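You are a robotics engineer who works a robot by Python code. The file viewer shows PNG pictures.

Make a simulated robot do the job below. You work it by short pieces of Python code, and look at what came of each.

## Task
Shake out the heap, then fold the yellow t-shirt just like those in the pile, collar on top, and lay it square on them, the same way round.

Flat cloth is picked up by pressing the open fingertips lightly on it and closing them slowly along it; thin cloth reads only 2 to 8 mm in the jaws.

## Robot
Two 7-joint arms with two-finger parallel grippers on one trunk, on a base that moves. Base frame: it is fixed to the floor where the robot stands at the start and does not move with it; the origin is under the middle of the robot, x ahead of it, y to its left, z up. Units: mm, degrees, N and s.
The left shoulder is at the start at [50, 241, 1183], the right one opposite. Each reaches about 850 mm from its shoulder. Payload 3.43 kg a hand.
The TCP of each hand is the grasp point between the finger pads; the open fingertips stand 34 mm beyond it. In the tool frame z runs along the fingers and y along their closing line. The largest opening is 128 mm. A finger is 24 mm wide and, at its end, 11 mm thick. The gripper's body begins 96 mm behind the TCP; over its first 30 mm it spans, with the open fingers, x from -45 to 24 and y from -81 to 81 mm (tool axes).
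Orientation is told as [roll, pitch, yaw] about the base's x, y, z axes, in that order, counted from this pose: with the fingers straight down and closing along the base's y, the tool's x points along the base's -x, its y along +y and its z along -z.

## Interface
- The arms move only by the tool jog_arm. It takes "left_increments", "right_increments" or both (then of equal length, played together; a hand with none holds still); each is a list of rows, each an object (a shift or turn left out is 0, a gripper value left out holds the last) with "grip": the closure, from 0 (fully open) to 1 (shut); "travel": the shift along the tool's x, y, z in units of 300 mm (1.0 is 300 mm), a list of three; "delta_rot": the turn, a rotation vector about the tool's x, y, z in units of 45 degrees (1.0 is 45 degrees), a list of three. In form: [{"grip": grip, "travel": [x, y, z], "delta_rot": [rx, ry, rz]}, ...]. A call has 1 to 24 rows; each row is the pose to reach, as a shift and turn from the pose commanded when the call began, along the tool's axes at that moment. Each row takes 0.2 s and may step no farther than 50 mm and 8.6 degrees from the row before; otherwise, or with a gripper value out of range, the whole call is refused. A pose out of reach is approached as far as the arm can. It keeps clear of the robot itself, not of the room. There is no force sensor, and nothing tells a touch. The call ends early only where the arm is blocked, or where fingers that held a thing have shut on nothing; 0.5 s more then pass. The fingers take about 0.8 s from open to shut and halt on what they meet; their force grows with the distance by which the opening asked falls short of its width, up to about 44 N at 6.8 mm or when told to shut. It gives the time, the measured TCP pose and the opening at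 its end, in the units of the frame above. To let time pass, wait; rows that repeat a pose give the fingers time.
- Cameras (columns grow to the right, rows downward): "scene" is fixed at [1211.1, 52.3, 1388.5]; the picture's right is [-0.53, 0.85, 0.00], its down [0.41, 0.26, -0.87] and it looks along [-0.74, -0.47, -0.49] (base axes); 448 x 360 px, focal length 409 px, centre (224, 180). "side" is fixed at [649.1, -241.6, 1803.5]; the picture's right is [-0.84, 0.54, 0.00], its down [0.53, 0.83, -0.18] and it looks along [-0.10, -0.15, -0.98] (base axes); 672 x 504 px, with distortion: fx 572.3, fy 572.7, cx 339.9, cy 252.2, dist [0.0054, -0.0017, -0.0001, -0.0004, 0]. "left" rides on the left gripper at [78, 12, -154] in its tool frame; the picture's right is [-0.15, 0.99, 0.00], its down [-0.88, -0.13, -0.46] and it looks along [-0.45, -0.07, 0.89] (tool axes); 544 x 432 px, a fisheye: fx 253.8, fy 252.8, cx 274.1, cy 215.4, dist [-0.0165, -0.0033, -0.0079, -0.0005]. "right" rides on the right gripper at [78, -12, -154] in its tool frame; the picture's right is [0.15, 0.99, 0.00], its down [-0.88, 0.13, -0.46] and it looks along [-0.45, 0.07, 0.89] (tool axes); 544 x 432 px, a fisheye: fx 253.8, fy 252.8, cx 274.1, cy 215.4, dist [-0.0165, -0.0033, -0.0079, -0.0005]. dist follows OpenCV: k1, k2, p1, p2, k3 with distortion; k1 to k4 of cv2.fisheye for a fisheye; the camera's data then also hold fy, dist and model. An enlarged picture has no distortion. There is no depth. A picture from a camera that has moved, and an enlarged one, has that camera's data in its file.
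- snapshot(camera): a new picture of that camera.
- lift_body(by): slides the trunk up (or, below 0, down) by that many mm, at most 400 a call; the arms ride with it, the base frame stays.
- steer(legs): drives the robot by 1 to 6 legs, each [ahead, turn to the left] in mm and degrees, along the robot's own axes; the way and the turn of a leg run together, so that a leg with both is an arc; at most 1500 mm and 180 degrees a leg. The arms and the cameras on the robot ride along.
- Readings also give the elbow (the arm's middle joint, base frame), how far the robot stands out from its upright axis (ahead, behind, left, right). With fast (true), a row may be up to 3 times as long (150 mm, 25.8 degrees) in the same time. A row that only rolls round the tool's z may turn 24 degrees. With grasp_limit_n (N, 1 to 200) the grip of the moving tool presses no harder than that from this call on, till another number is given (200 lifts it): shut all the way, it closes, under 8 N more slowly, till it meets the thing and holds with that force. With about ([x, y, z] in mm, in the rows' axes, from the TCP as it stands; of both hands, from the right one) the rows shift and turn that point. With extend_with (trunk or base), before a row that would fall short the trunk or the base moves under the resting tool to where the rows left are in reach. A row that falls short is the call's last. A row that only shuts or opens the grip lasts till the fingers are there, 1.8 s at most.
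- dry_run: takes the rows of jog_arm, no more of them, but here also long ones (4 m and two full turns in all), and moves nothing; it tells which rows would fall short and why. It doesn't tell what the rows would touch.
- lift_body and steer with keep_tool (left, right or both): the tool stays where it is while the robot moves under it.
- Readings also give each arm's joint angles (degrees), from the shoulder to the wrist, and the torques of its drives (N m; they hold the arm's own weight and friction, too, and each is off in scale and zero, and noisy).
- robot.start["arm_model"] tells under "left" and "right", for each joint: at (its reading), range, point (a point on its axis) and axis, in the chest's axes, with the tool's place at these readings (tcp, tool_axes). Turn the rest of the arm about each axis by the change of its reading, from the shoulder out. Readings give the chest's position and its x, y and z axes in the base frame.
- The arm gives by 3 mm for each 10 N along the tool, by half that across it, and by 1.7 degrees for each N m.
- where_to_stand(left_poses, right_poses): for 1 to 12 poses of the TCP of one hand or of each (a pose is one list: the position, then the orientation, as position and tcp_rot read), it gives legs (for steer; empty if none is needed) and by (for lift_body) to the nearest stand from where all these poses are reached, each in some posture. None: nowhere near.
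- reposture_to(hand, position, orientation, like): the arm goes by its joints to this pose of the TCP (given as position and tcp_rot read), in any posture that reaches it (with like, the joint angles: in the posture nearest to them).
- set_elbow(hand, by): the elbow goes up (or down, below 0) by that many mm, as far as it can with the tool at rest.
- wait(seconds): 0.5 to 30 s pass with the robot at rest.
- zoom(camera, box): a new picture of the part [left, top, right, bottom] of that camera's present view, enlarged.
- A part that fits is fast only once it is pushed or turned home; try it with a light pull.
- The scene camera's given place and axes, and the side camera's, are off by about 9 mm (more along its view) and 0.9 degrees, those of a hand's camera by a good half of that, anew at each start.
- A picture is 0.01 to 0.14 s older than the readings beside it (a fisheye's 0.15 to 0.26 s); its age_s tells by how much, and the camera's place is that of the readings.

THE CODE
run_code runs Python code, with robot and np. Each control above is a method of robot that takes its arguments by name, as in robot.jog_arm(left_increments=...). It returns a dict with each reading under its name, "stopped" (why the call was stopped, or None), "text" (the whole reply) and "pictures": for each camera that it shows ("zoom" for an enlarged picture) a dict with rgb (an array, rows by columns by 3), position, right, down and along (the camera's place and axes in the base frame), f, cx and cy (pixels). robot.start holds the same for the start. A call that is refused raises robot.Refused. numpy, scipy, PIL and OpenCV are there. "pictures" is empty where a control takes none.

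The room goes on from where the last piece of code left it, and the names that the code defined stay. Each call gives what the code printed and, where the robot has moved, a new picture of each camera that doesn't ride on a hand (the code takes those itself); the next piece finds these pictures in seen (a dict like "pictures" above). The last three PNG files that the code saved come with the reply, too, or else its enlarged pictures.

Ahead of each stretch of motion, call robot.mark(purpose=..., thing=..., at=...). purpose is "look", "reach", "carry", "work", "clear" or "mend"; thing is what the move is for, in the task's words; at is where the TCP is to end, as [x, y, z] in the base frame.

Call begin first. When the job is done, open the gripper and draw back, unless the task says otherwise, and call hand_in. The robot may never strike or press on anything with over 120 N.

Request:
begin()

```text
The code runs in /workdir/runs/start0.
t: 0.0
left_position: [370.6, -40.4, 1045.7]
left_tcp_rot: [0.0, 0.0, 0.0]
left_width: 128.1
left_joint angles: [103.6, 6.9, -86.3, 96.0, -76.0, 93.8, -90.0]
left_joint torques: [16.71, 1.37, 8.05, -1.24, -0.05, 0.16, -0.1]
left_elbow: [351.0, 259.0, 1257.0]
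right_position: [269.7, -347.6, 1045.6]
right_tcp_rot: [-0.2, 0.0, 0.2]
right_width: 128.1
right_joint angles: [22.6, 96.6, -1.3, 136.6, -70.1, 100.1, -133.3]
right_joint torques: [4.55, 8.61, 4.28, -1.75, 0.01, -0.04, -0.05]
right_elbow: [55.0, -549.0, 1223.0]
trunk travel left (down, up): [-354.0, 47.0]
robot x, y, heading: [-1.0, -1.0, -0.0]
stands out: [420.0, 280.0, 310.0, 620.0]
chest position: [0.0, -0.0, 1182.9]
chest axes: [[1.0, 0.0, 0.0], [0.0, 1.0, 0.0], [0.0, 0.0, 1.0]]
at 0 s; pictures: scene, side
```

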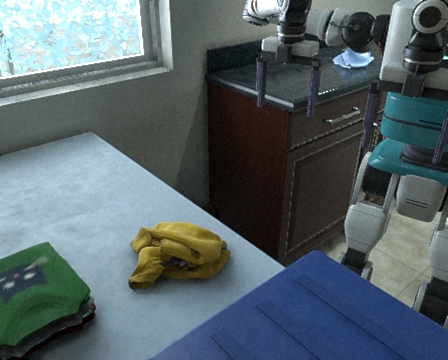

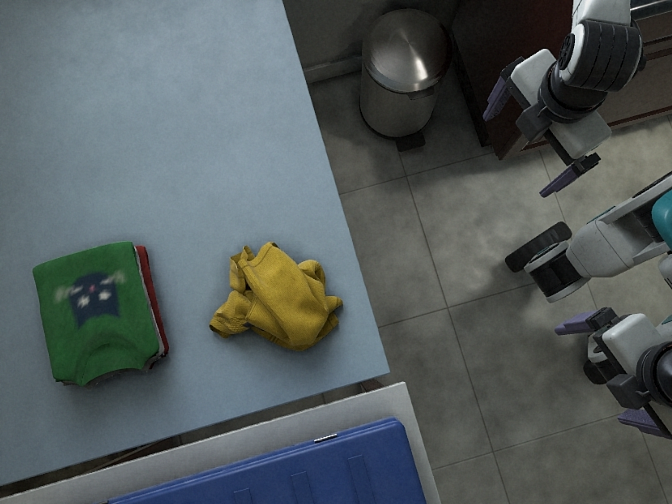

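```python
import numpy as np, cv2, json
from PIL import Image
print(robot.start.keys())
for k,v in robot.start['pictures'].items():
    print(k,{a:b for a,b in v.items() if a!='rgb'})
print(robot.start['arm_model'])
z1=robot.zoom(camera='side',box=[190,220,370,370])
z2=robot.zoom(camera='side',box=[10,220,200,400])
z3=robot.zoom(camera='scene',box=[0,200,250,360])
print({a:b for a,b in z1['pictures']['zoom'].items() if a!='rgb'}, z1['pictures']['zoom']['rgb'].shape)
```

```text
dict_keys(['stopped', 'text', 't', 'left_position', 'left_tcp_rot', 'left_width', 'left_joint angles', 'left_joint torques', 'left_elbow', 'right_position', 'right_tcp_rot', 'right_width', 'right_joint angles', 'right_joint torques', 'right_elbow', 'trunk travel left (down, up)', 'robot x, y, heading', 'stands out', 'chest position', 'chest axes', 'pictures', 'arm_model'])
scene {'position': array([1211.1,   52.3, 1388.5]), 'right': array([-0.5335,  0.8458,  0.    ]), 'down': array([ 0.4128,  0.2604, -0.8728]), 'along': array([-0.7382, -0.4656, -0.4881]), 'f': 408.6, 'cx': 224.0, 'cy': 180.0, 'age_s': 0.021}
right {'position': array([ 191.4, -358.7, 1199.4]), 'right': array([-0.1503,  0.9887, -0.0025]), 'down': array([0.8794, 0.1348, 0.4565]), 'along': array([ 0.4517,  0.0664, -0.8897]), 'f': 253.8, 'cx': 274.1, 'cy': 215.4, 'fy': 252.8, 'dist': array([-0.0165, -0.0033, -0.0079, -0.0005]), 'model': 'fisheye', 'age_s': 0.246}
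left {'position': array([ 293.6,  -28.4, 1199.2]), 'right': array([1.458e-01, 9.893e-01, 5.000e-04]), 'down': array([ 0.8802, -0.1301,  0.4564]), 'along': array([ 0.4515, -0.0661, -0.8898]), 'f': 253.8, 'cx': 274.1, 'cy': 215.4, 'fy': 252.8, 'dist': array([-0.0165, -0.0033, -0.0079, -0.0005]), 'model': 'fisheye', 'age_s': 0.18}
side {'position': array([ 649.1, -241.6, 1803.5]), 'right': array([-0.8399,  0.5427,  0.    ]), 'down': array([ 0.5337,  0.8261, -0.1809]), 'along': array([-0.0981, -0.1519, -0.9835]), 'f': 572.3, 'cx': 339.9, 'cy': 252.2, 'fy': 572.7, 'dist': array([ 0.0054, -0.0017, -0.0001, -0.0004,  0.    ]), 'model': 'radial', 'age_s': 0.03}
{'left': {'at': [103.6, 6.92, -86.3, 96.01, -75.98, 93.78, -89.98], 'range': [[-66.0, 170.0], [-23.0, 147.0], [-147.0, 147.0], [2.0, 144.0], [-164.0, 164.0], [-115.0, 115.0], [-172.0, 172.0]], 'point': [[50.0, 176.7, 0.0], [50.0, 241.1, 0.0], [139.7, 252.4, 21.7], [351.1, 258.7, 74.2], [370.6, 163.2, 85.3], [370.6, -40.3, 98.8], [370.6, -40.3, 43.8]], 'axis': [[0.0, -1.0, 0.0], [-0.2351, 0.0, 0.972], [-0.9649, -0.1205, -0.2334], [0.2422, -0.0641, -0.9681], [-0.0001, 0.9978, -0.0661], [1.0, 0.0001, -0.0001], [0.0001, 0.0001, 1.0]], 'slides': [False, False, False, False, False, False, False], 'tcp': [370.6, -40.3, -137.2], 'tool_axes': [[-1.0, -0.0005, 0.0001], [-0.0005, 1.0, -0.0001], [-0.0001, -0.0001, -1.0]]}, 'right': {'at': [22.57, 96.56, -1.26, 136.58, -70.15, 100.07, -133.28], 'range': [[-66.0, 170.0], [-23.0, 147.0], [-147.0, 147.0], [2.0, 144.0], [-164.0, 164.0], [-115.0, 115.0], [-172.0, 172.0]], 'point': [[50.0, -176.8, 0.0], [50.0, -241.2, 0.0], [45.9, -333.5, 9.8], [55.0, -549.2, 40.0], [132.5, -493.8, 63.3], [269.6, -346.9, 98.7], [269.6, -347.0, 43.7]], 'axis': [[0.0, -1.0, 0.0], [-0.9234, 0.0, -0.3838], [-0.0439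, -0.9935, 0.1055], [-0.3608, 0.1142, 0.9256], [0.6721, 0.7199, 0.1732], [-0.7307, 0.6827, -0.0022], [0.0004, -0.0027, -1.0]], 'slides': [False, False, False, False, False, False, False], 'tcp': [269.7, -347.5, -137.3], 'tool_axes': [[-1.0, -0.0038, -0.0004], [-0.0038, 1.0, -0.0027], [0.0004, -0.0027, -1.0]]}}
{'position': array([ 649.1, -241.6, 1803.5]), 'right': array([-0.8399,  0.5427,  0.    ]), 'down': array([ 0.5337,  0.8261, -0.1809]), 'along': array([-0.0981, -0.1519, -0.9835]), 'f': 1930.7, 'cx': 537.8, 'cy': 108.5, 'age_s': 0.03} (506, 672, 3)
at 0 s; pictures: 002_zoom.png, 003_zoom.png, 004_zoom.png
```

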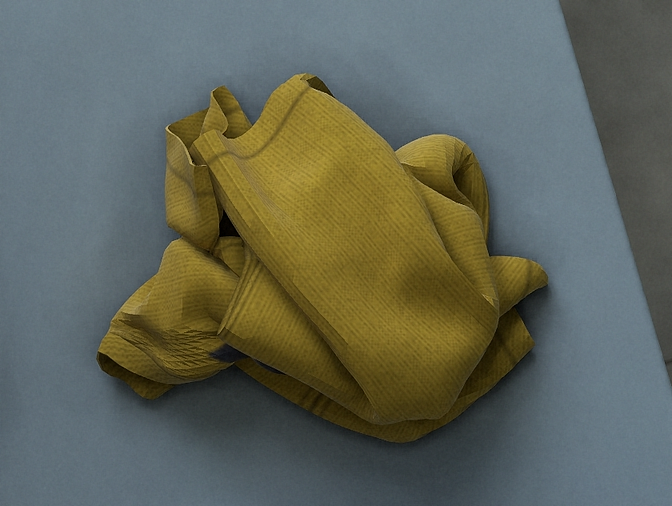

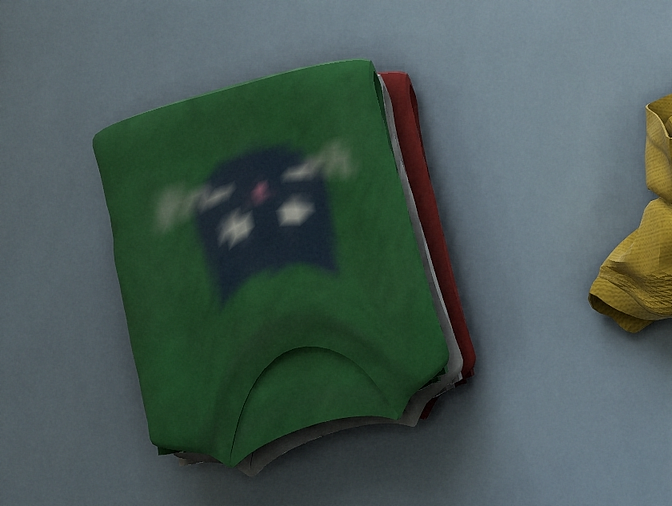

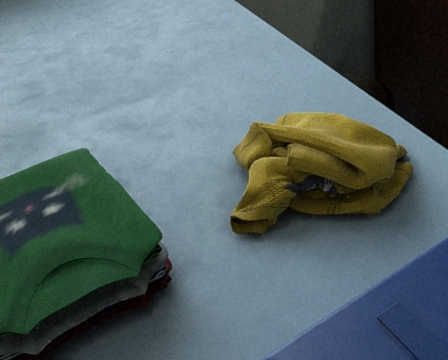

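```python
def save(p,name,scale=1):
    im=Image.fromarray(p['rgb'].astype(np.uint8))
    if scale!=1: im=im.resize((int(im.width*scale),int(im.height*scale)),Image.LANCZOS)
    im.save(name)
def ray(p,u,v):
    f=p['f']; fy=p.get('fy',f)
    K=np.array([[f,0,p['cx']],[0,fy,p['cy']],[0,0,1.]])
    pt=np.array([[[u,v]]],float)
    if p.get('model')=='fisheye':
        x,y=cv2.fisheye.undistortPoints(pt,K,np.array(p['dist']))[0,0]
    elif p.get('model')=='radial':
        x,y=cv2.undistortPoints(pt,K,np.array(p['dist']))[0,0]
    else:
        x,y=(u-p['cx'])/f,(v-p['cy'])/fy
    d=np.array(p['right'])*x+np.array(p['down'])*y+np.array(p['along'])
    return np.array(p['position'],float),d/np.linalg.norm(d)
def onz(p,u,v,z):
    o,d=ray(p,u,v); return o+d*(z-o[2])/d[2]
def tri(*obs):
    A=np.zeros((3,3));b=np.zeros(3);rs=[]
    for p,u,v in obs:
        o,d=ray(p,u,v);M=np.eye(3)-np.outer(d,d);A+=M;b+=M@o;rs.append((o,M))
    X=np.linalg.solve(A,b)
    return X,[float(np.linalg.norm(M@(X-o))) for o,M in rs]
def proj(p,X):
    X=np.atleast_2d(np.array(X,float))-np.array(p['position'])
    c=np.stack([X@np.array(p['right']),X@np.array(p['down']),X@np.array(p['along'])],1)
    f=p['f']; fy=p.get('fy',f)
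    x=c[:,0]/c[:,2];y=c[:,1]/c[:,2]
    if p.get('model')=='fisheye':
        r=np.hypot(c[:,0],c[:,1]);th=np.arctan2(r,c[:,2]);k=p['dist']
        td=th*(1+k[0]*th**2+k[1]*th**4+k[2]*th**6+k[3]*th**8)
        x=c[:,0]/np.maximum(r,1e-9)*td;y=c[:,1]/np.maximum(r,1e-9)*td
    elif p.get('model')=='radial':
        k=p['dist'];r2=x*x+y*y;s=1+k[0]*r2+k[1]*r2*r2+k[4]*r2**3
        x,y=x*s+2*k[2]*x*y+k[3]*(r2+2*x*x), y*s+k[2]*(r2+2*y*y)+2*k[3]*x*y
    return np.stack([x*f+p['cx'],y*fy+p['cy']],1)
np.set_printoptions(precision=1,suppress=True)
S=robot.start['pictures']
save(S['left'],'l.png',2);save(S['right'],'r.png',2);save(S['scene'],'sc.png',2)
```

```text
at 0 s; pictures: l.png, r.png, sc.png
```

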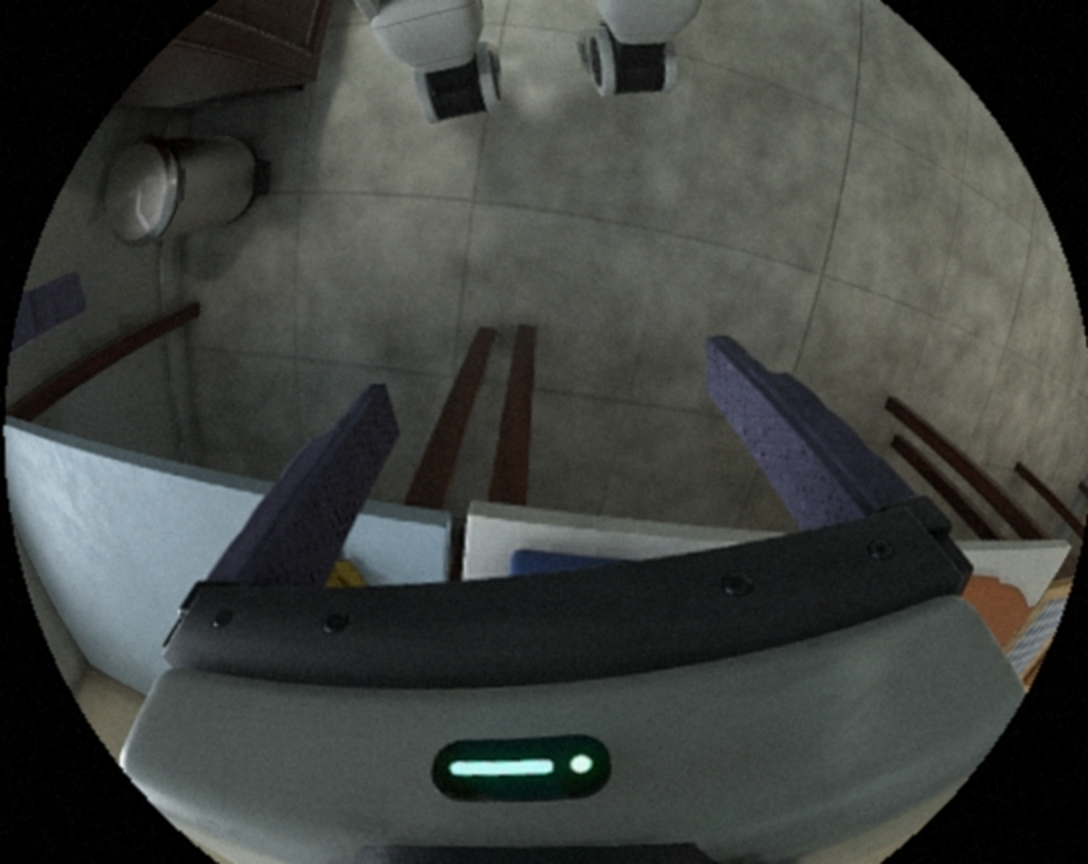

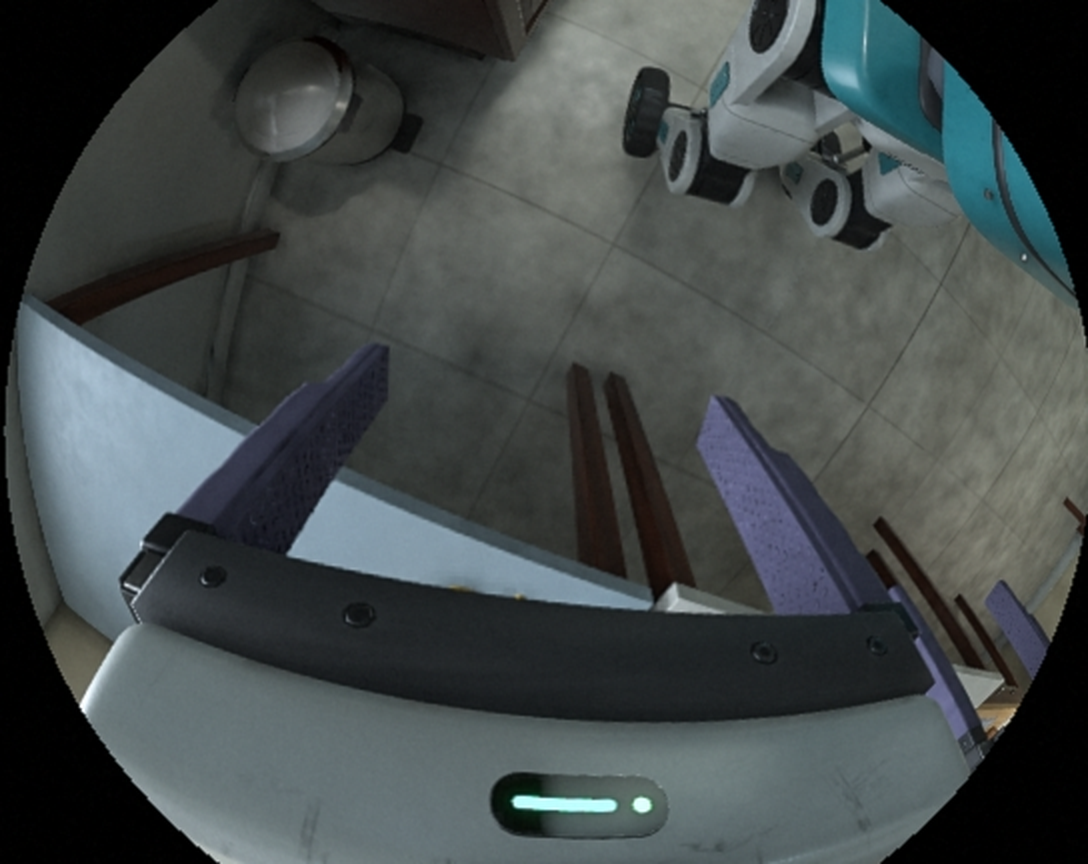

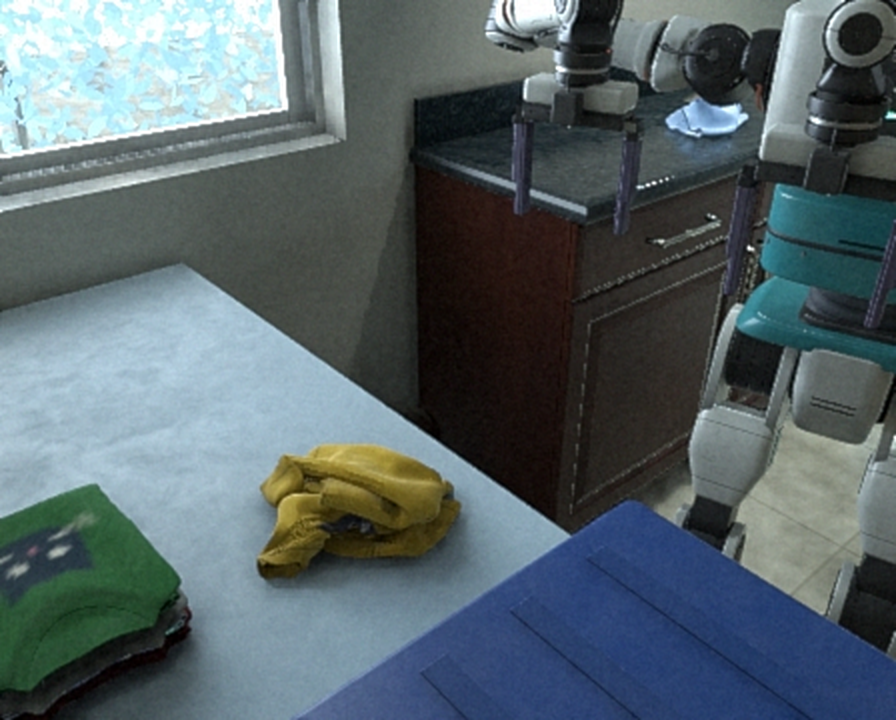

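```python
sd,sc,L,R=S['side'],S['scene'],S['left'],S['right']
print('corner',tri((sd,389.5,372),(L,224.5,260.5)))
Z1=z1['pictures']['zoom'];Z2=z2['pictures']['zoom'];Z3=z3['pictures']['zoom']
print('pink',tri((Z2,260,190),(Z3,27,209)))
print('eye',tri((Z2,296,211),(Z3,51,209)),tri((Z2,236,228),(Z3,14,226)))
print('green corner',tri((Z2,370,62),(Z3,87,149)))
print('sleeve tip',tri((Z1,99,354),(Z3,231,217)))
print('box corner',tri((sd,401,420),(sc,317,250)))
for z in (700,720,740,760):
    print(z,'corner',onz(sd,389.5,372,z),'edge',onz(sd,283,0,z),onz(sd,0,472,z),'far corner sc',onz(sc,91,132,z),onz(sc,285,267,z),onz(sc,0,156,z))
```

```text
corner (array([ 590.1, -174.5,  789.5]), [0.3454643054538514, 0.3454643054539355])
pink (array([ 933.7, -561. ,  873.8]), [7.752041746508471, 7.752041746508435])
eye (array([ 921.6, -538.5,  875.4]), [7.9098949755500305, 7.909894975550106]) (array([ 955.7, -548.6,  874.8]), [7.74047808597335, 7.7404780859733116])
green corner (array([ 841.1, -590.7,  876.7]), [6.292144489463908, 6.292144489463854])
sleeve tip (array([ 807.1, -409.9,  839. ]), [6.417856532561777, 6.417856532561671])
box corner (array([ 622.8, -116.2,  913.8]), [1.7990713048119542, 1.799071304811969])
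700 corner [ 585.1 -168.2  700. ] edge [ 344.5 -936.3  700. ] [1281.8 -406.2  700. ] far corner sc [  116.4 -1325.3   700. ] [ 465.4 -237.7  700. ] [  470.4 -1436.5   700. ]
720 corner [ 586.2 -169.5  720. ] edge [ 350.  -923.7  720. ] [1270.3 -403.2  720. ] far corner sc [  148.2 -1285.3   720. ] [ 487.  -229.3  720. ] [  491.9 -1393.2   720. ]
740 corner [ 587.4 -170.9  740. ] edge [ 355.6 -911.1  740. ] [1258.8 -400.2  740. ] far corner sc [  180.  -1245.3   740. ] [ 508.7 -220.9  740. ] [  513.4 -1350.    740. ]
760 corner [ 588.5 -172.2  760. ] edge [ 361.1 -898.6  760. ] [1247.4 -397.2  760. ] far corner sc [  211.8 -1205.3   760. ] [ 530.4 -212.4  760. ] [  534.9 -1306.7   760. ]
at 0 s; pictures: none, as the robot has not moved
```

```python
z4=robot.zoom(camera='scene',box=[0,235,110,360])
z5=robot.zoom(camera='scene',box=[115,205,245,305])
z6=robot.zoom(camera='side',box=[40,310,190,400])
```

```text
at 0 s; pictures: 005_zoom.png, 006_zoom.png, 007_zoom.png
```

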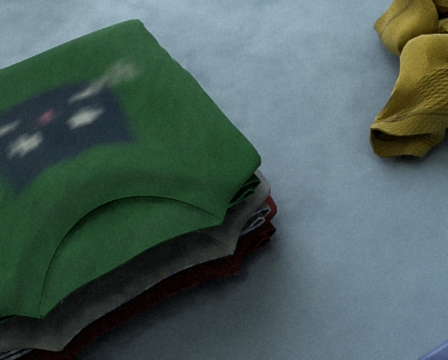

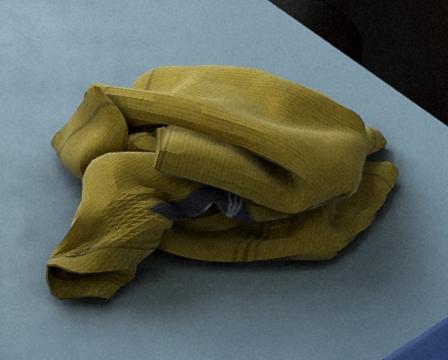

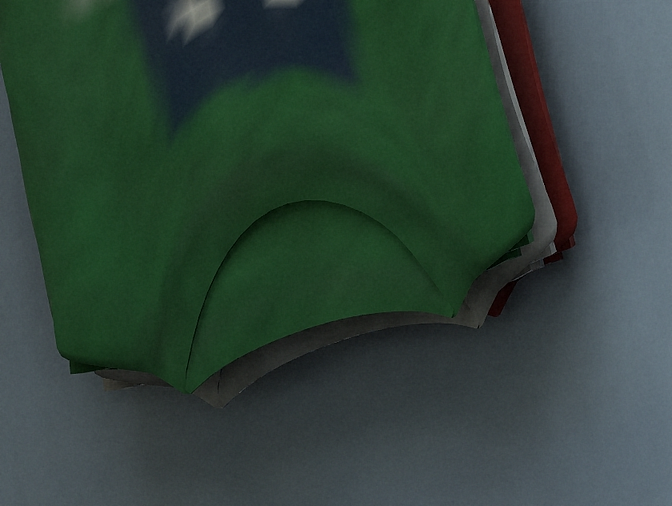

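```python
def ortho(p,z,xr,yr,res=2.0,ang=0,org=(0,0)):
    # rows: far (x large) on top, cols: left (y large) at left ; frame turned by ang about org
    xs=np.arange(xr[1],xr[0],-res);ys=np.arange(yr[1],yr[0],-res)
    X,Y=np.meshgrid(xs,ys,indexing='ij')
    c,s=np.cos(np.radians(ang)),np.sin(np.radians(ang))
    P=np.stack([org[0]+c*X.ravel()-s*Y.ravel(),org[1]+s*X.ravel()+c*Y.ravel(),np.full(X.size,z)],1)
    uv=proj(p,P).astype(np.float32)
    bad=((P-np.array(p['position']))@np.array(p['along']))<1
    uv[bad]=-10
    im=cv2.remap(np.ascontiguousarray(p['rgb']).astype(np.uint8),uv[:,0].reshape(X.shape),uv[:,1].reshape(X.shape),cv2.INTER_CUBIC)
    return im
def grid(im,xr,yr,res,step=100):
    im=im.copy()
    for x in np.arange(np.ceil(xr[0]/step)*step,xr[1],step):
        r=int(round((xr[1]-x)/res));ov=im.copy();cv2.line(ov,(0,r),(im.shape[1],r),(255,255,255),1);im=cv2.addWeighted(ov,.25,im,.75,0);cv2.putText(im,str(int(x)),(2,r-2),0,0.4,(255,255,0),1)
    for y in np.arange(np.ceil(yr[0]/step)*step,yr[1],step):
        c=int(round((yr[1]-y)/res));ov=im.copy();cv2.line(ov,(c,0),(c,im.shape[0]),(255,255,255),1);im=cv2.addWeighted(ov,.25,im,.75,0);cv2.putText(im,str(int(y)),(c+2,12),0,0.4,(255,255,0),1)
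    return im
xr,yr=(-600,1400),(-1600,400)
Image.fromarray(grid(ortho(sd,810,xr,yr,2),xr,yr,2,200)).save('a.png')
Image.fromarray(grid(ortho(sd,0,xr,yr,2),xr,yr,2,200)).save('b.png')
Image.fromarray(grid(ortho(R,0,xr,yr,2),xr,yr,2,200)).save('c.png')
print('bin top',tri((sd,407,50),(R,146,50),(L,71,96)))
print('pedal',tri((sd,411,144),(R,205,66),(L,132,89)))
print('cab corner',tri((sd,501,158),(R,255,29),(L,158,39)))
print('counter corner',tri((sd,501,158),(R,255,29),(L,158,39)), onz(sc,293,104,900))
print('legs',onz(R,289,183,0),onz(R,308,187,0),onz(R,138,119,0),onz(L,243,164,0),onz(L,263,163,0),onz(L,98,154,0))
```

```text
bin top (array([  47.5, -834.4,  360.5]), [3.2505458315606597, 3.4974799194716844, 2.666192934336506])
pedal (array([  89.3, -685.4,   62.2]), [4.075902723092212, 6.057948986356099, 4.298456371525236])
cab corner (array([ -93.2, -481.2,  125.4]), [2.2068478973006695, 2.0986974946118826, 1.5920202689937155])
counter corner (array([ -93.2, -481.2,  125.4]), [2.2068478973006695, 2.0986974946118826, 1.5920202689937155]) [-146.1 -504.4  900. ]
legs [ 607.7 -222.9    0. ] [ 613.6 -123.7    0. ] [  354.5 -1043.1     0. ] [ 598.9 -226.7    0. ] [ 609.4 -128.9    0. ] [  360.5 -1060.4     0. ]
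at 0 s; pictures: a.png, b.png, c.png
```

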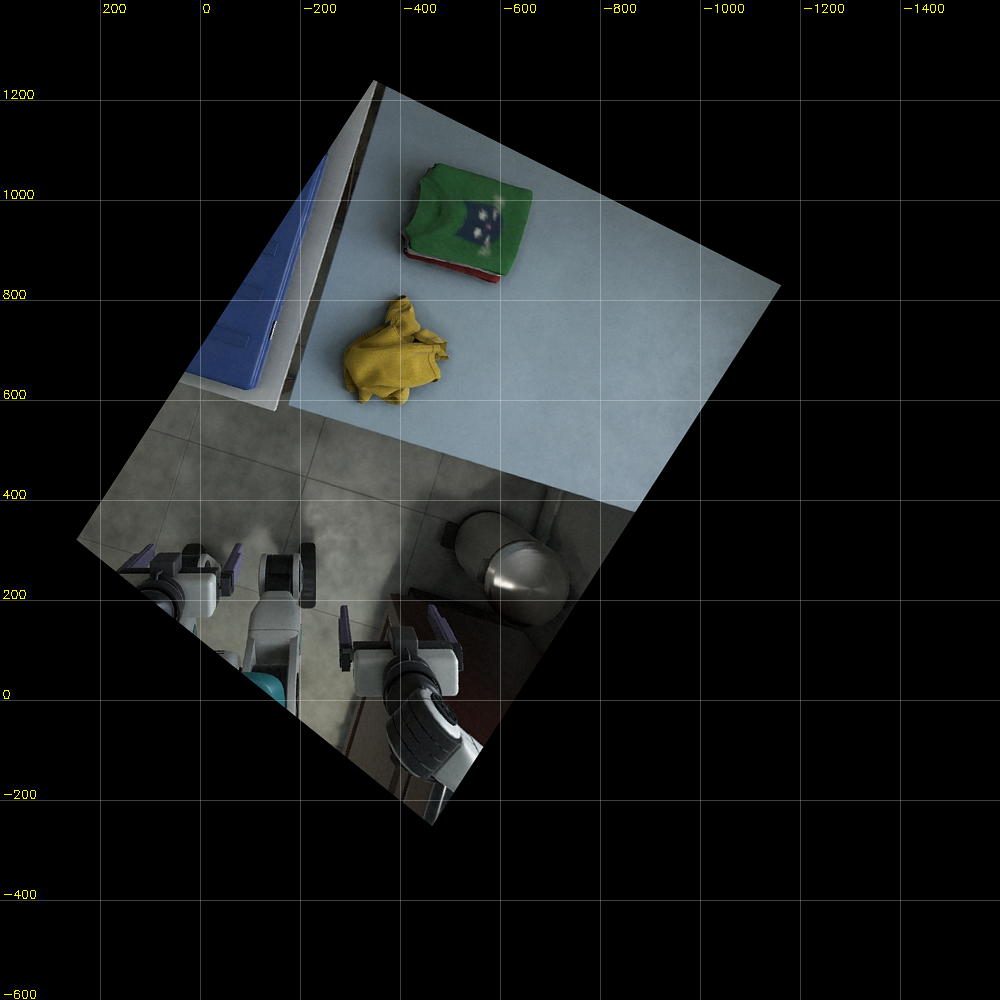

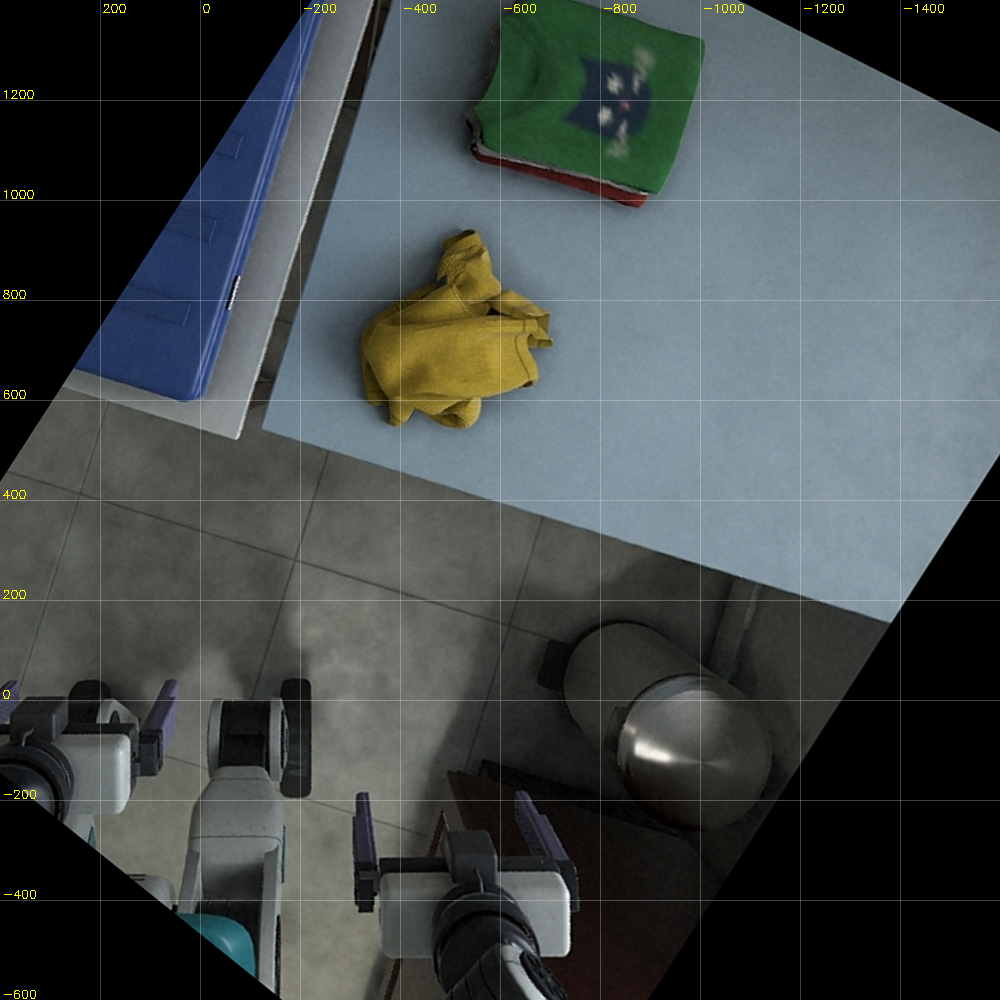

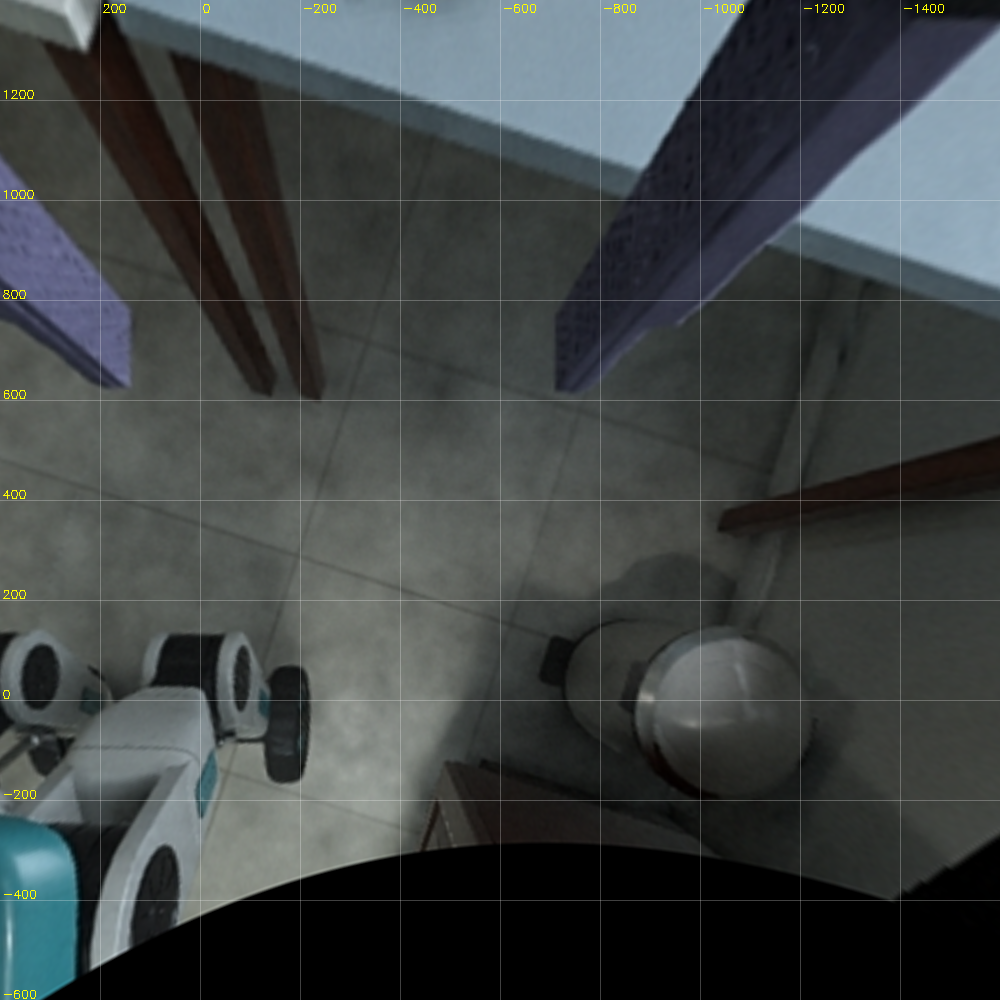

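```python
from scipy.spatial.transform import Rotation as Rot
R0=np.diag([-1.,1,-1])
def rotm(rpy): return Rot.from_euler('xyz',rpy,degrees=True).as_matrix()@R0
def rpy(M): return Rot.from_matrix(M@R0.T).as_euler('xyz',degrees=True)
cur=robot.start
def pose(h,r=None):
    r=r or cur
    return np.array(r[h+'_position'],float),rotm(r[h+'_tcp_rot'])
def tipcorners(h,r=None):
    r=r or cur
    p,M=pose(h,r);w=r[h+'_width']/2
    out=[]
    for s in (1,-1):
        out.append([p+M@np.array([x,s*y,34]) for x,y in ((12,w),(-12,w),(-12,w+11),(12,w+11))])
    return np.array(out)
def tipzooms(cam,items,r=None,half=18):
    ims=[];zs=[]
    base=S[cam]
    for h,i in items:
        c=tipcorners(h,r)[i]
        u,v=proj(base,c.mean(0))[0]
        W,H=base['rgb'].shape[1],base['rgb'].shape[0]
        hw=W/12;hh=H/12
        l=min(max(u-hw,0),W-2*hw);t=min(max(v-hh,0),H-2*hh)
        z=robot.zoom(camera=cam,box=[int(l),int(t),int(l+2*hw),int(t+2*hh)])['pictures']['zoom']
        zs.append(z)
        im=np.clip((z['rgb']/255.)**0.6*255,0,255).astype(np.uint8).copy()
        uv=proj(z,c)
        cv2.polylines(im,[np.round(uv).astype(np.int32)],True,(255,0,0),1)
        ims.append(im);print(cam,h,i,uv.ravel())
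    return zs,ims
zsA,ims=tipzooms('side',[('left',0),('left',1),('right',0),('right',1)])
Image.fromarray(np.vstack([np.hstack(ims[:2]),np.hstack(ims[2:])])).save('a.png')
zsB,ims=tipzooms('scene',[('left',0),('left',1),('right',0),('right',1)])
Image.fromarray(np.vstack([np.hstack(ims[:2]),np.hstack(ims[2:])])).save('b.png')
```

```text
side left 0 [417.8 205.7 332.5 266.2 363.  309.3 448.4 248.6]
side left 1 [394.5 247.5 310.3 305.1 281.4 264.2 365.5 206.9]
side right 0 [363.5 212.5 283.1 265.2 310.6 302.5 391.2 249.6]
side right 1 [391.8 246.7 312.3 297.  286.1 261.5 365.5 211.4]
scene left 0 [381.4 167.6 370.6 195.6 406.9 203.9 417.  175.6]
scene left 1 [251.4 177.3 233.4 201.7 202.2 194.6 220.7 170.5]
scene right 0 [226.  171.3 204.8 188.8 229.6 194.  250.5 176.3]
scene right 1 [250.5 175.8 226.1 191.4 204.1 186.8 228.8 171.3]
at 0 s; pictures: a.png, b.png
```

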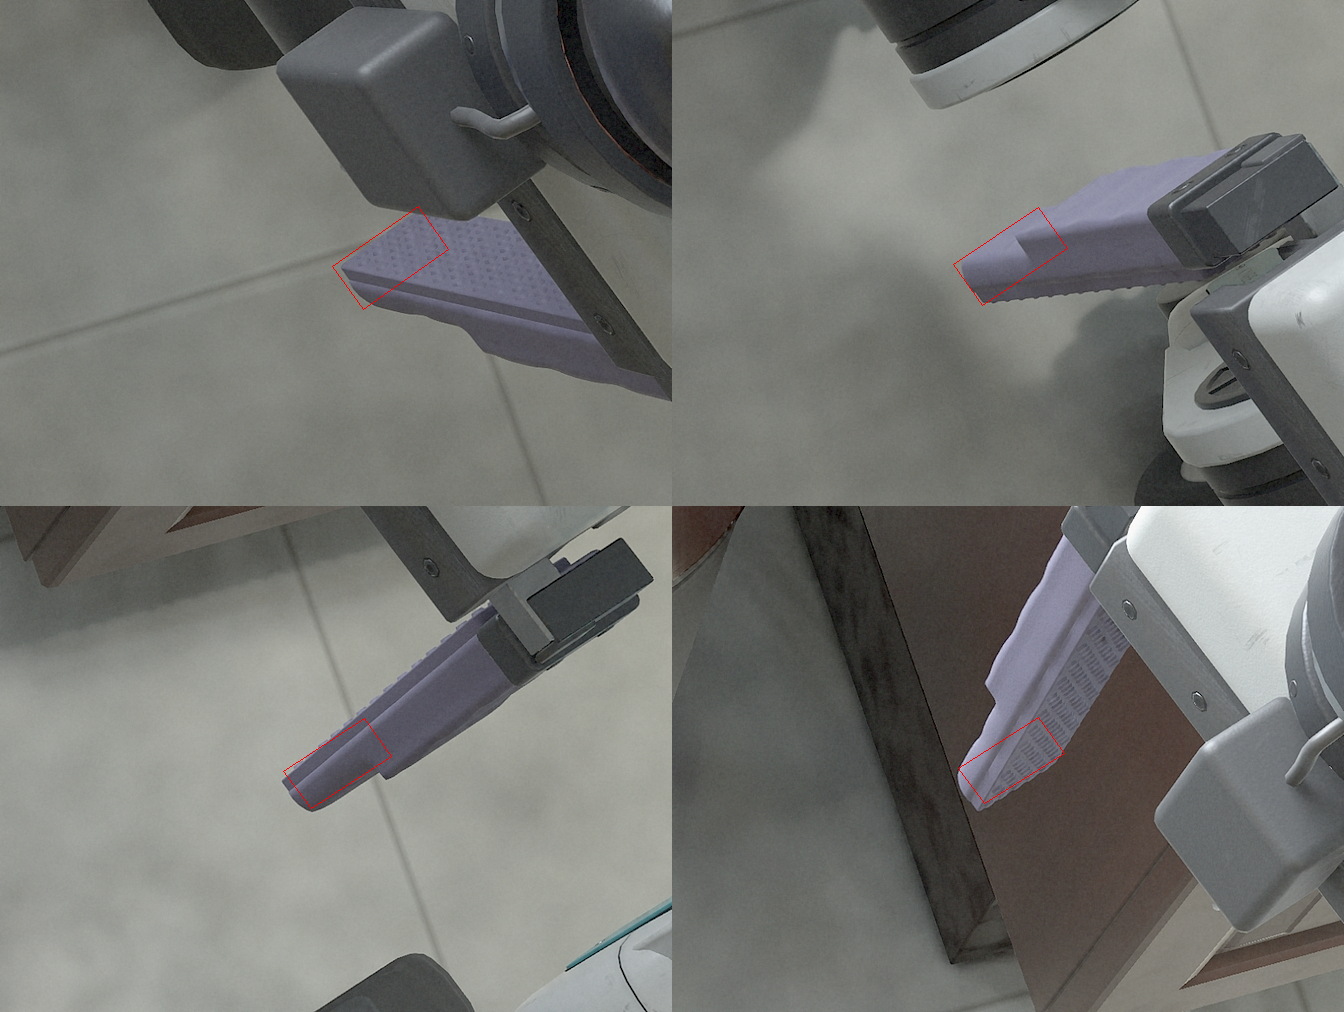

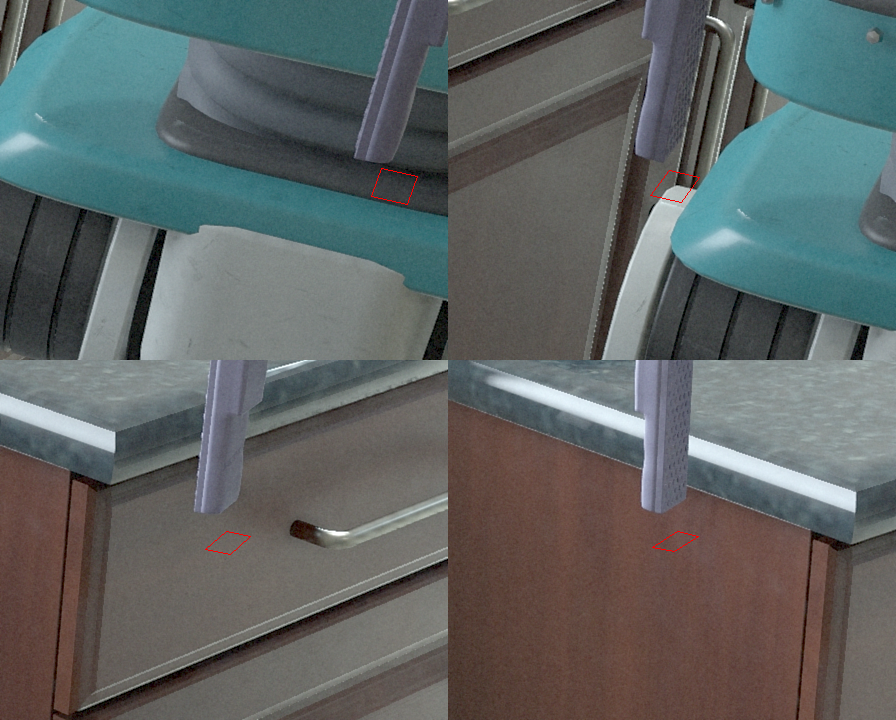

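```python
from scipy.optimize import least_squares
CORR={k:np.zeros(6) for k in ('side','scene','left','right')}
def camname(p):
    P=np.array(p['position'])
    if np.linalg.norm(P-S['side']['position'])<1: return 'side'
    if np.linalg.norm(P-S['scene']['position'])<1: return 'scene'
    return p['cam']
def C(p,corr=None,name=None):
    if p.get('corrected'): return p
    n=name or camname(p); c=(corr or CORR)[n]
    B=np.stack([p['right'],p['down'],p['along']],1).astype(float)
    U,_,Vt=np.linalg.svd(B);B=U@Vt
    B2=B@Rot.from_rotvec(np.radians(c[3:])).as_matrix()
    q=dict(p);q['position']=np.array(p['position'])+B@c[:3];q['right'],q['down'],q['along']=B2.T;q['corrected']=True
    return q
L['cam']='left';R['cam']='right'
KN=[] # known points: (pic,u,v,X,sigma_px)
tc={h:tipcorners(h) for h in('left','right')}
for z,(h,i),uv in zip(zsA,[('left',0),('left',1),('right',0),('right',1)],[(342,268),(314,303),(281,276),(309,303)]): KN.append((z,*uv,tc[h][i][1],4))
for z,(h,i),uv in zip(zsB,[('left',0),('left',1),('right',0),('right',1)],[(354,157),(217,161),(194,151),(214,153)]): KN.append((z,*uv,tc[h][i][1],3))
Z4=z4['pictures']['zoom'];Z5=z5['pictures']['zoom'];Z6=z6['pictures']['zoom']
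TIE=[[(Z2,260,190,2),(Z4,46,117,2)],[(Z2,296,211,2),(Z4,85,117,2)],[(Z2,236,228,2),(Z4,25,144,2)],
[(Z6,453,318,2),(Z4,222,222,2)],[(Z6,187,393,2),(Z4,41,318,2)],[(Z1,99,354,2),(Z5,47,266,2)],[(Z1,218,333,2),(Z5,156,168,3)],
[(sd,389.5,372,.7),(L,224.5,260.5,1)],[(sd,411,144,1),(R,205,66,1),(L,132,89,1)],[(sd,501,158,1),(R,255,29,1),(L,158,39,1)]]
def adjust():
    names=list(CORR)
    X0=[tri(*[(C(p),u,v) for p,u,v,s in t])[0] for t in TIE]
    def res(x):
        corr={n:x[6*i:6*i+6] for i,n in enumerate(names)};r=[]
        for n in names:
            k=1 if n in('side','scene') else .55
            r+=list(corr[n]/(k*np.array([5,5,8,.55,.55,.55])))
        for p,u,v,X,s in KN: r+=list((proj(C(p,corr),X)[0]-(u,v))/s)
        for j,t in enumerate(TIE):
            X=x[24+3*j:27+3*j]
            for p,u,v,s in t: r+=list((proj(C(p,corr),X)[0]-(u,v))/s)
        return np.array(r)
    o=least_squares(res,np.concatenate([CORR[n] for n in names]+X0),loss='soft_l1')
    for i,n in enumerate(names): CORR[n]=o.x[6*i:6*i+6];print(n,np.round(CORR[n],2).tolist())
    print('res',o.fun[24:]);return o.x[24:].reshape(-1,3)
print(adjust())
# table height from its front edge in both cameras
for z in (790,800,810,820,830):
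    a=onz(C(sd),389.5,372,z);b=onz(C(sd),283,0,z);d=(b-a)/np.linalg.norm(b-a);n=np.array([-d[1],d[0],0])
    print(z,a,np.degrees(np.arctan2(n[1],n[0])),[(float((onz(C(p),u,v,z)-a)@n),float((onz(C(p),u,v,z)-a)@d)) for p,u,v in ((sc,91,132),(sc,285,267))])
print('knee',tri((C(sd),549,280),(C(L),224,49)), 'pelvis',tri((C(sd),652,215),(C(sc),368,160)))
```

```text
side [1.53, 0.1, -2.91, 0.2, -0.18, 0.35]
scene [2.48, 6.82, 0.9, -0.55, 0.21, -0.25]
left [-0.56, -0.55, -0.06, 0.08, -0.01, 0.1]
right [-0.17, 0.32, -0.23, -0.06, -0.04, -0.05]
res [-0.4 -0.5  0.3  1.   0.3 -1.5  0.1  0.6 -0.  -0.1  0.5  0.5 -0.6 -0.2
 -0.1 -0.2 -0.  -0.   0.   0.  -0.1 -0.   0.1  0.  -0.1 -0.   0.1  0.
  0.2  0.1 -0.3 -0.1 -0.1 -0.   0.1  0.  -0.3 -0.1  0.4  0.1  0.2  0.1
 -0.4 -0.1  0.   0.1 -0.2 -0.1  0.3 -0.1 -0.5  0.6  0.4 -0.2 -0.3  0.1
  0.4 -0.4 -0.2  0.1]
[[ 934.6 -569.3  851.8]
 [ 922.2 -545.9  853.7]
 [ 957.1 -556.6  853.4]
 [ 932.4 -406.9  850.4]
 [1027.5 -437.2  848.1]
 [ 807.  -413.8  818.1]
 [ 746.  -382.9  860.2]
 [ 591.  -177.2  785.1]
 [  86.9 -691.    52.2]
 [ -96.4 -483.9  119.4]]
790 [ 591.2 -177.6  790. ] -17.718494870636746 [(-1.7968684967843425, 958.4373493204027), (-8.97376231636717, 10.356042755113059)]
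800 [ 591.8 -178.2  800. ] -17.71849487063675 [(6.298433040714156, 934.8892556161936), (-0.757251933933025, 2.8198677113674155)]
810 [ 592.4 -178.9  810. ] -17.71849487063674 [(14.393734578212433, 911.3411619119843), (7.459258448501219, -4.716307332378287)]
820 [ 592.9 -179.5  820. ] -17.718494870636746 [(22.489036115710988, 887.7930682077753), (15.675768830935356, -12.252482376123961)]
830 [ 593.5 -180.1  830. ] -17.718494870636743 [(30.584337653209396, 864.2449745035659), (23.892279213369495, -19.78865741986963)]
knee (array([ 140. , -134.8,  491.4]), [10.038930472581322, 10.038930472581365]) pelvis (array([  60.6, -154.5,  832.2]), [2.9212577053536313, 2.9212577053536273])
at 0 s; pictures: none, as the robot has not moved
```

```python
TA=-17.7;TO=np.array([591.6,-178.0,0]);ZT=797.
RT=Rot.from_euler('z',TA,degrees=True).as_matrix()
def T(u,v,z): return TO+RT@np.array([u,v,z],float)
def Ti(P): return (np.array(P,float)-TO)@RT
def simlegs(legs,x=0,y=0,h=0):
    out=[]
    for d,t in legs:
        for k in range(50):
            h+=t/100;x+=d/50*np.cos(np.radians(h));y+=d/50*np.sin(np.radians(h));h+=t/100
        out.append((x,y,h))
    return out
tg=T(-215,-325,0)
o=least_squares(lambda q:np.array(simlegs([[0,q[0]],[q[1],0],[160,-27.7-q[0]]])[-1][:2])-tg[:2],[-60,350])
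legs=[[0,round(o.x[0],1)],[round(o.x[1]),0],[160,round(-27.7-o.x[0],1)]]
print(legs,[Ti([x,y,0]) for x,y,h in simlegs(legs)])
print('pedal',Ti([87,-691,0]),'cab',Ti([-96,-484,0]))
robot.mark(purpose='reach',thing='yellow t-shirt',at=T(150,-260,1000).tolist())
cur=robot.steer(legs=legs)
print(cur['text']);print(Ti(list(cur['robot x, y, heading'][:2])+[0]))
```

```text
[[0, np.float64(-60.7)], [358, 0], [160, np.float64(33.0)]] [array([-617.7,  -10.3,    0. ]), array([-355.9, -254.4,    0. ]), array([-214.7, -324.9,    0. ])]
pedal [-324.7 -642.1    0. ] cab [-562.  -500.6    0. ]
t: 6.9
left_position: [596.6, -627.4, 1045.3]
left_tcp_rot: [0.0, 0.0, -27.6]
left_width: 128.1
left_joint angles: [103.6, 6.9, -86.3, 96.0, -76.0, 93.8, -90.0]
left_joint torques: [17.06, 1.7, 8.14, -1.1, -0.08, 0.14, -0.13]
left_elbow: [718.0, -353.0, 1257.0]
right_position: [365.0, -852.8, 1045.3]
right_tcp_rot: [-0.2, 0.0, -27.4]
right_width: 128.1
right_joint angles: [22.5, 96.3, -1.1, 136.6, -70.2, 100.2, -133.2]
right_joint torques: [3.93, 8.72, 4.37, -2.07, 0.01, -0.05, -0.02]
right_elbow: [81.0, -933.0, 1222.0]
trunk travel left (down, up): [-354.0, 47.0]
robot x, y, heading: [289.0, -417.6, -27.7]
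stands out: [420.0, 280.0, 310.0, 620.0]
chest position: [286.7, -420.0, 1182.7]
chest axes: [[0.8864, -0.4629, -0.0002], [0.4629, 0.8864, -0.0002], [0.0003, 0.0001, 1.0]]
[-215.4 -320.3    0. ]
at 7 s; pictures: scene, side
```

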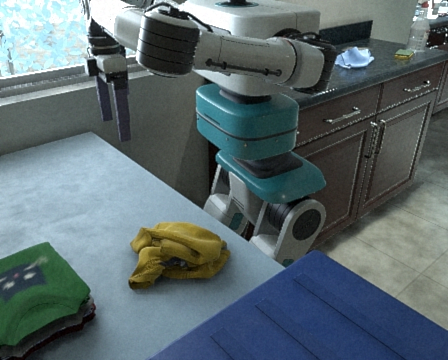

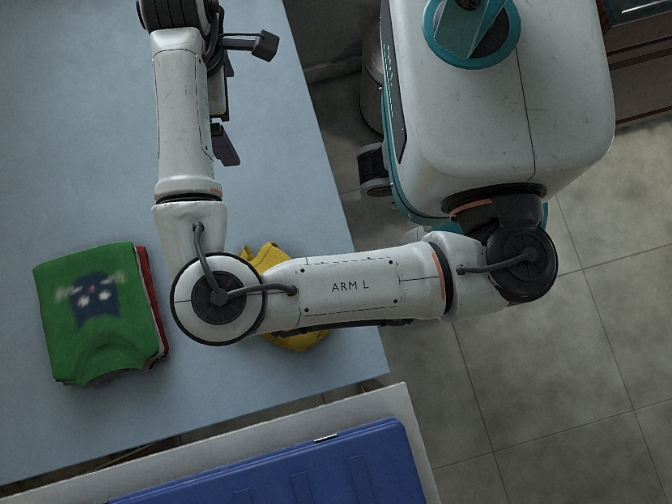

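```python
from scipy.spatial.transform import Slerp
def snap(cam):
    p=robot.snapshot(camera=cam)['pictures'][cam];p['cam']=cam;return p
def zoom(cam,box):
    p=robot.zoom(camera=cam,box=[int(round(b)) for b in box])['pictures']['zoom'];p['cam']=cam;return p
def gam(p,g=0.7):
    return np.clip((p['rgb']/255.)**g*255,0,255).astype(np.uint8)
def show(ims,name,g=0.75,scale=1):
    ims=[gam(i,g) if isinstance(i,dict) else i for i in ims]
    H=max(i.shape[0] for i in ims)
    im=np.hstack([np.pad(i,((0,H-i.shape[0]),(0,0),(0,0))) for i in ims])
    if scale!=1: im=cv2.resize(im,None,fx=scale,fy=scale,interpolation=cv2.INTER_CUBIC)
    Image.fromarray(im).save(name)
CMD={}
GR={'left':0.,'right':0.}
def sync(hs=('left','right')):
    for h in hs: CMD[h]=pose(h)
sync()
def ori(yaw=0,tilt=0,tdir=0):
    # table frame: fingers down, closing along v turned by yaw; then the fingers lean by tilt towards direction tdir
    ax=np.array([np.sin(np.radians(tdir)),-np.cos(np.radians(tdir)),0])
    return RT@Rot.from_rotvec(ax*np.radians(tilt)).as_matrix()@Rot.from_euler('z',yaw,degrees=True).as_matrix()@R0
def tcp(tip,M): return np.array(tip,float)-34*M[:,2]
def tip(h):
    p,M=pose(h);return Ti(p+34*M[:,2])
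def ang(A,B): return np.degrees(np.linalg.norm(Rot.from_matrix(A.T@B).as_rotvec()))
def path(wps,step=40,rstep=7.5,start=None):
    # wps: list of {hand:(pos,M,grip)}, with optional 'n' (rows) or 'step'; gives rows {hand:(p,M,g)}
    hs=[h for h in('left','right') if any(h in w for w in wps)]
    st={h:(CMD[h][0],CMD[h][1],GR[h]) for h in hs} if start is None else start
    rows=[]
    for w in wps:
        en={}
        for h in hs:
            t=w.get(h,(None,None,None));t=tuple(t)+(None,)*(3-len(t))
            en[h]=tuple(st[h][i] if t[i] is None else t[i] for i in range(3))
        n=max([1,w.get('n',1)]+[int(np.ceil(np.linalg.norm(en[h][0]-st[h][0])/w.get('step',step))) for h in hs]+[int(np.ceil(ang(st[h][1],en[h][1])/w.get('rstep',rstep))) for h in hs])
        for k in range(1,n+1):
            s=k/n;r={}
            for h in hs:
                rv=Rot.from_matrix(st[h][1].T@en[h][1]).as_rotvec()
                r[h]=(st[h][0]+(en[h][0]-st[h][0])*s,st[h][1]@Rot.from_rotvec(rv*s).as_matrix(),st[h][2]+(en[h][2]-st[h][2])*s)
            rows.append(r)
        st=en
    return rows
def mkargs(rows):
    a={}
    for h in rows[0]:
        p0,M0=CMD[h]
        a[h+'_increments']=[{'grip':float(np.clip(r[h][2],0,1)),'travel':(M0.T@(r[h][0]-p0)/300).tolist(),'delta_rot':(Rot.from_matrix(M0.T@r[h][1]).as_rotvec()/np.radians(45)).tolist()} for r in rows]
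    return a
def state():
    for h in('left','right'):
        p,M=pose(h)
        print(h,'tip(uvz)',tip(h),'err',Ti(p)-Ti(CMD[h][0]),round(ang(M,CMD[h][1]),1),'w',cur[h+'_width'],'q',np.round(cur[h+'_joint angles']).astype(int).tolist(),'elb',Ti(cur[h+'_elbow']).round().astype(int).tolist())
    print('t',cur['t'],'chest',Ti(cur['chest position']))
def play(rows,quiet=False,**kw):
    global cur
    nch=int(np.ceil(len(rows)/24));sz=int(np.ceil(len(rows)/nch))
    for i in range(0,len(rows),sz):
        ch=rows[i:i+sz]
        cur=robot.jog_arm(**mkargs(ch),**kw)
        for h in ch[0]: CMD[h]=(ch[-1][h][0],ch[-1][h][1]);GR[h]=ch[-1][h][2]
        bad=cur['stopped'] or any(np.linalg.norm(pose(h)[0]-CMD[h][0])>15 or ang(pose(h)[1],CMD[h][1])>5 for h in ch[0])
        if bad:
            print('STOP',cur['stopped']);print(cur['text']);state();sync(list(ch[0]));return False
    if not quiet: state()
    return True
def go(wps,step=40,rstep=7.5,**kw): return play(path(wps,step,rstep),**kw)
def dry(wps):
    rows=path(wps,1e9,170)
    print(robot.dry_run(**mkargs(rows))['text'])
def mark(p,thing,at): robot.mark(purpose=p,thing=thing,at=[float(a) for a in at])
YT='yellow t-shirt'
pl=snap('left');pr=snap('right');show([pl,pr],'a.png',scale=1.5)
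state()
Z1c=C(Z1)
print('hem corner?',Ti(tri((C(Z1),200,140),(C(Z5),95,88))[0]),tri((C(Z1),200,140),(C(Z5),95,88))[1])
xr,yr=(-50,650),(-700,50)
Image.fromarray(grid(ortho(C(sd),850,xr,yr,.8,TA,TO),xr,yr,.8,50)).save('b.png')
```

```text
left tip(uvz) [ 141.4 -426.6 1011.3] err [0. 0. 0.] 0.0 w 128.1 q [104, 7, -86, 96, -76, 94, -90] elb [174, -128, 1257]
right tip(uvz) [ -10.7 -711.9 1011.3] err [0. 0. 0.] 0.0 w 128.1 q [22, 96, -1, 137, -70, 100, -133] elb [-257, -874, 1222]
t 6.9 chest [-216.9 -323.2 1182.7]
hem corner? [ 194.8 -243.7  855.6] [1.5638058718583696, 1.5638058718581231]
at 7 s; pictures: a.png, b.png
```

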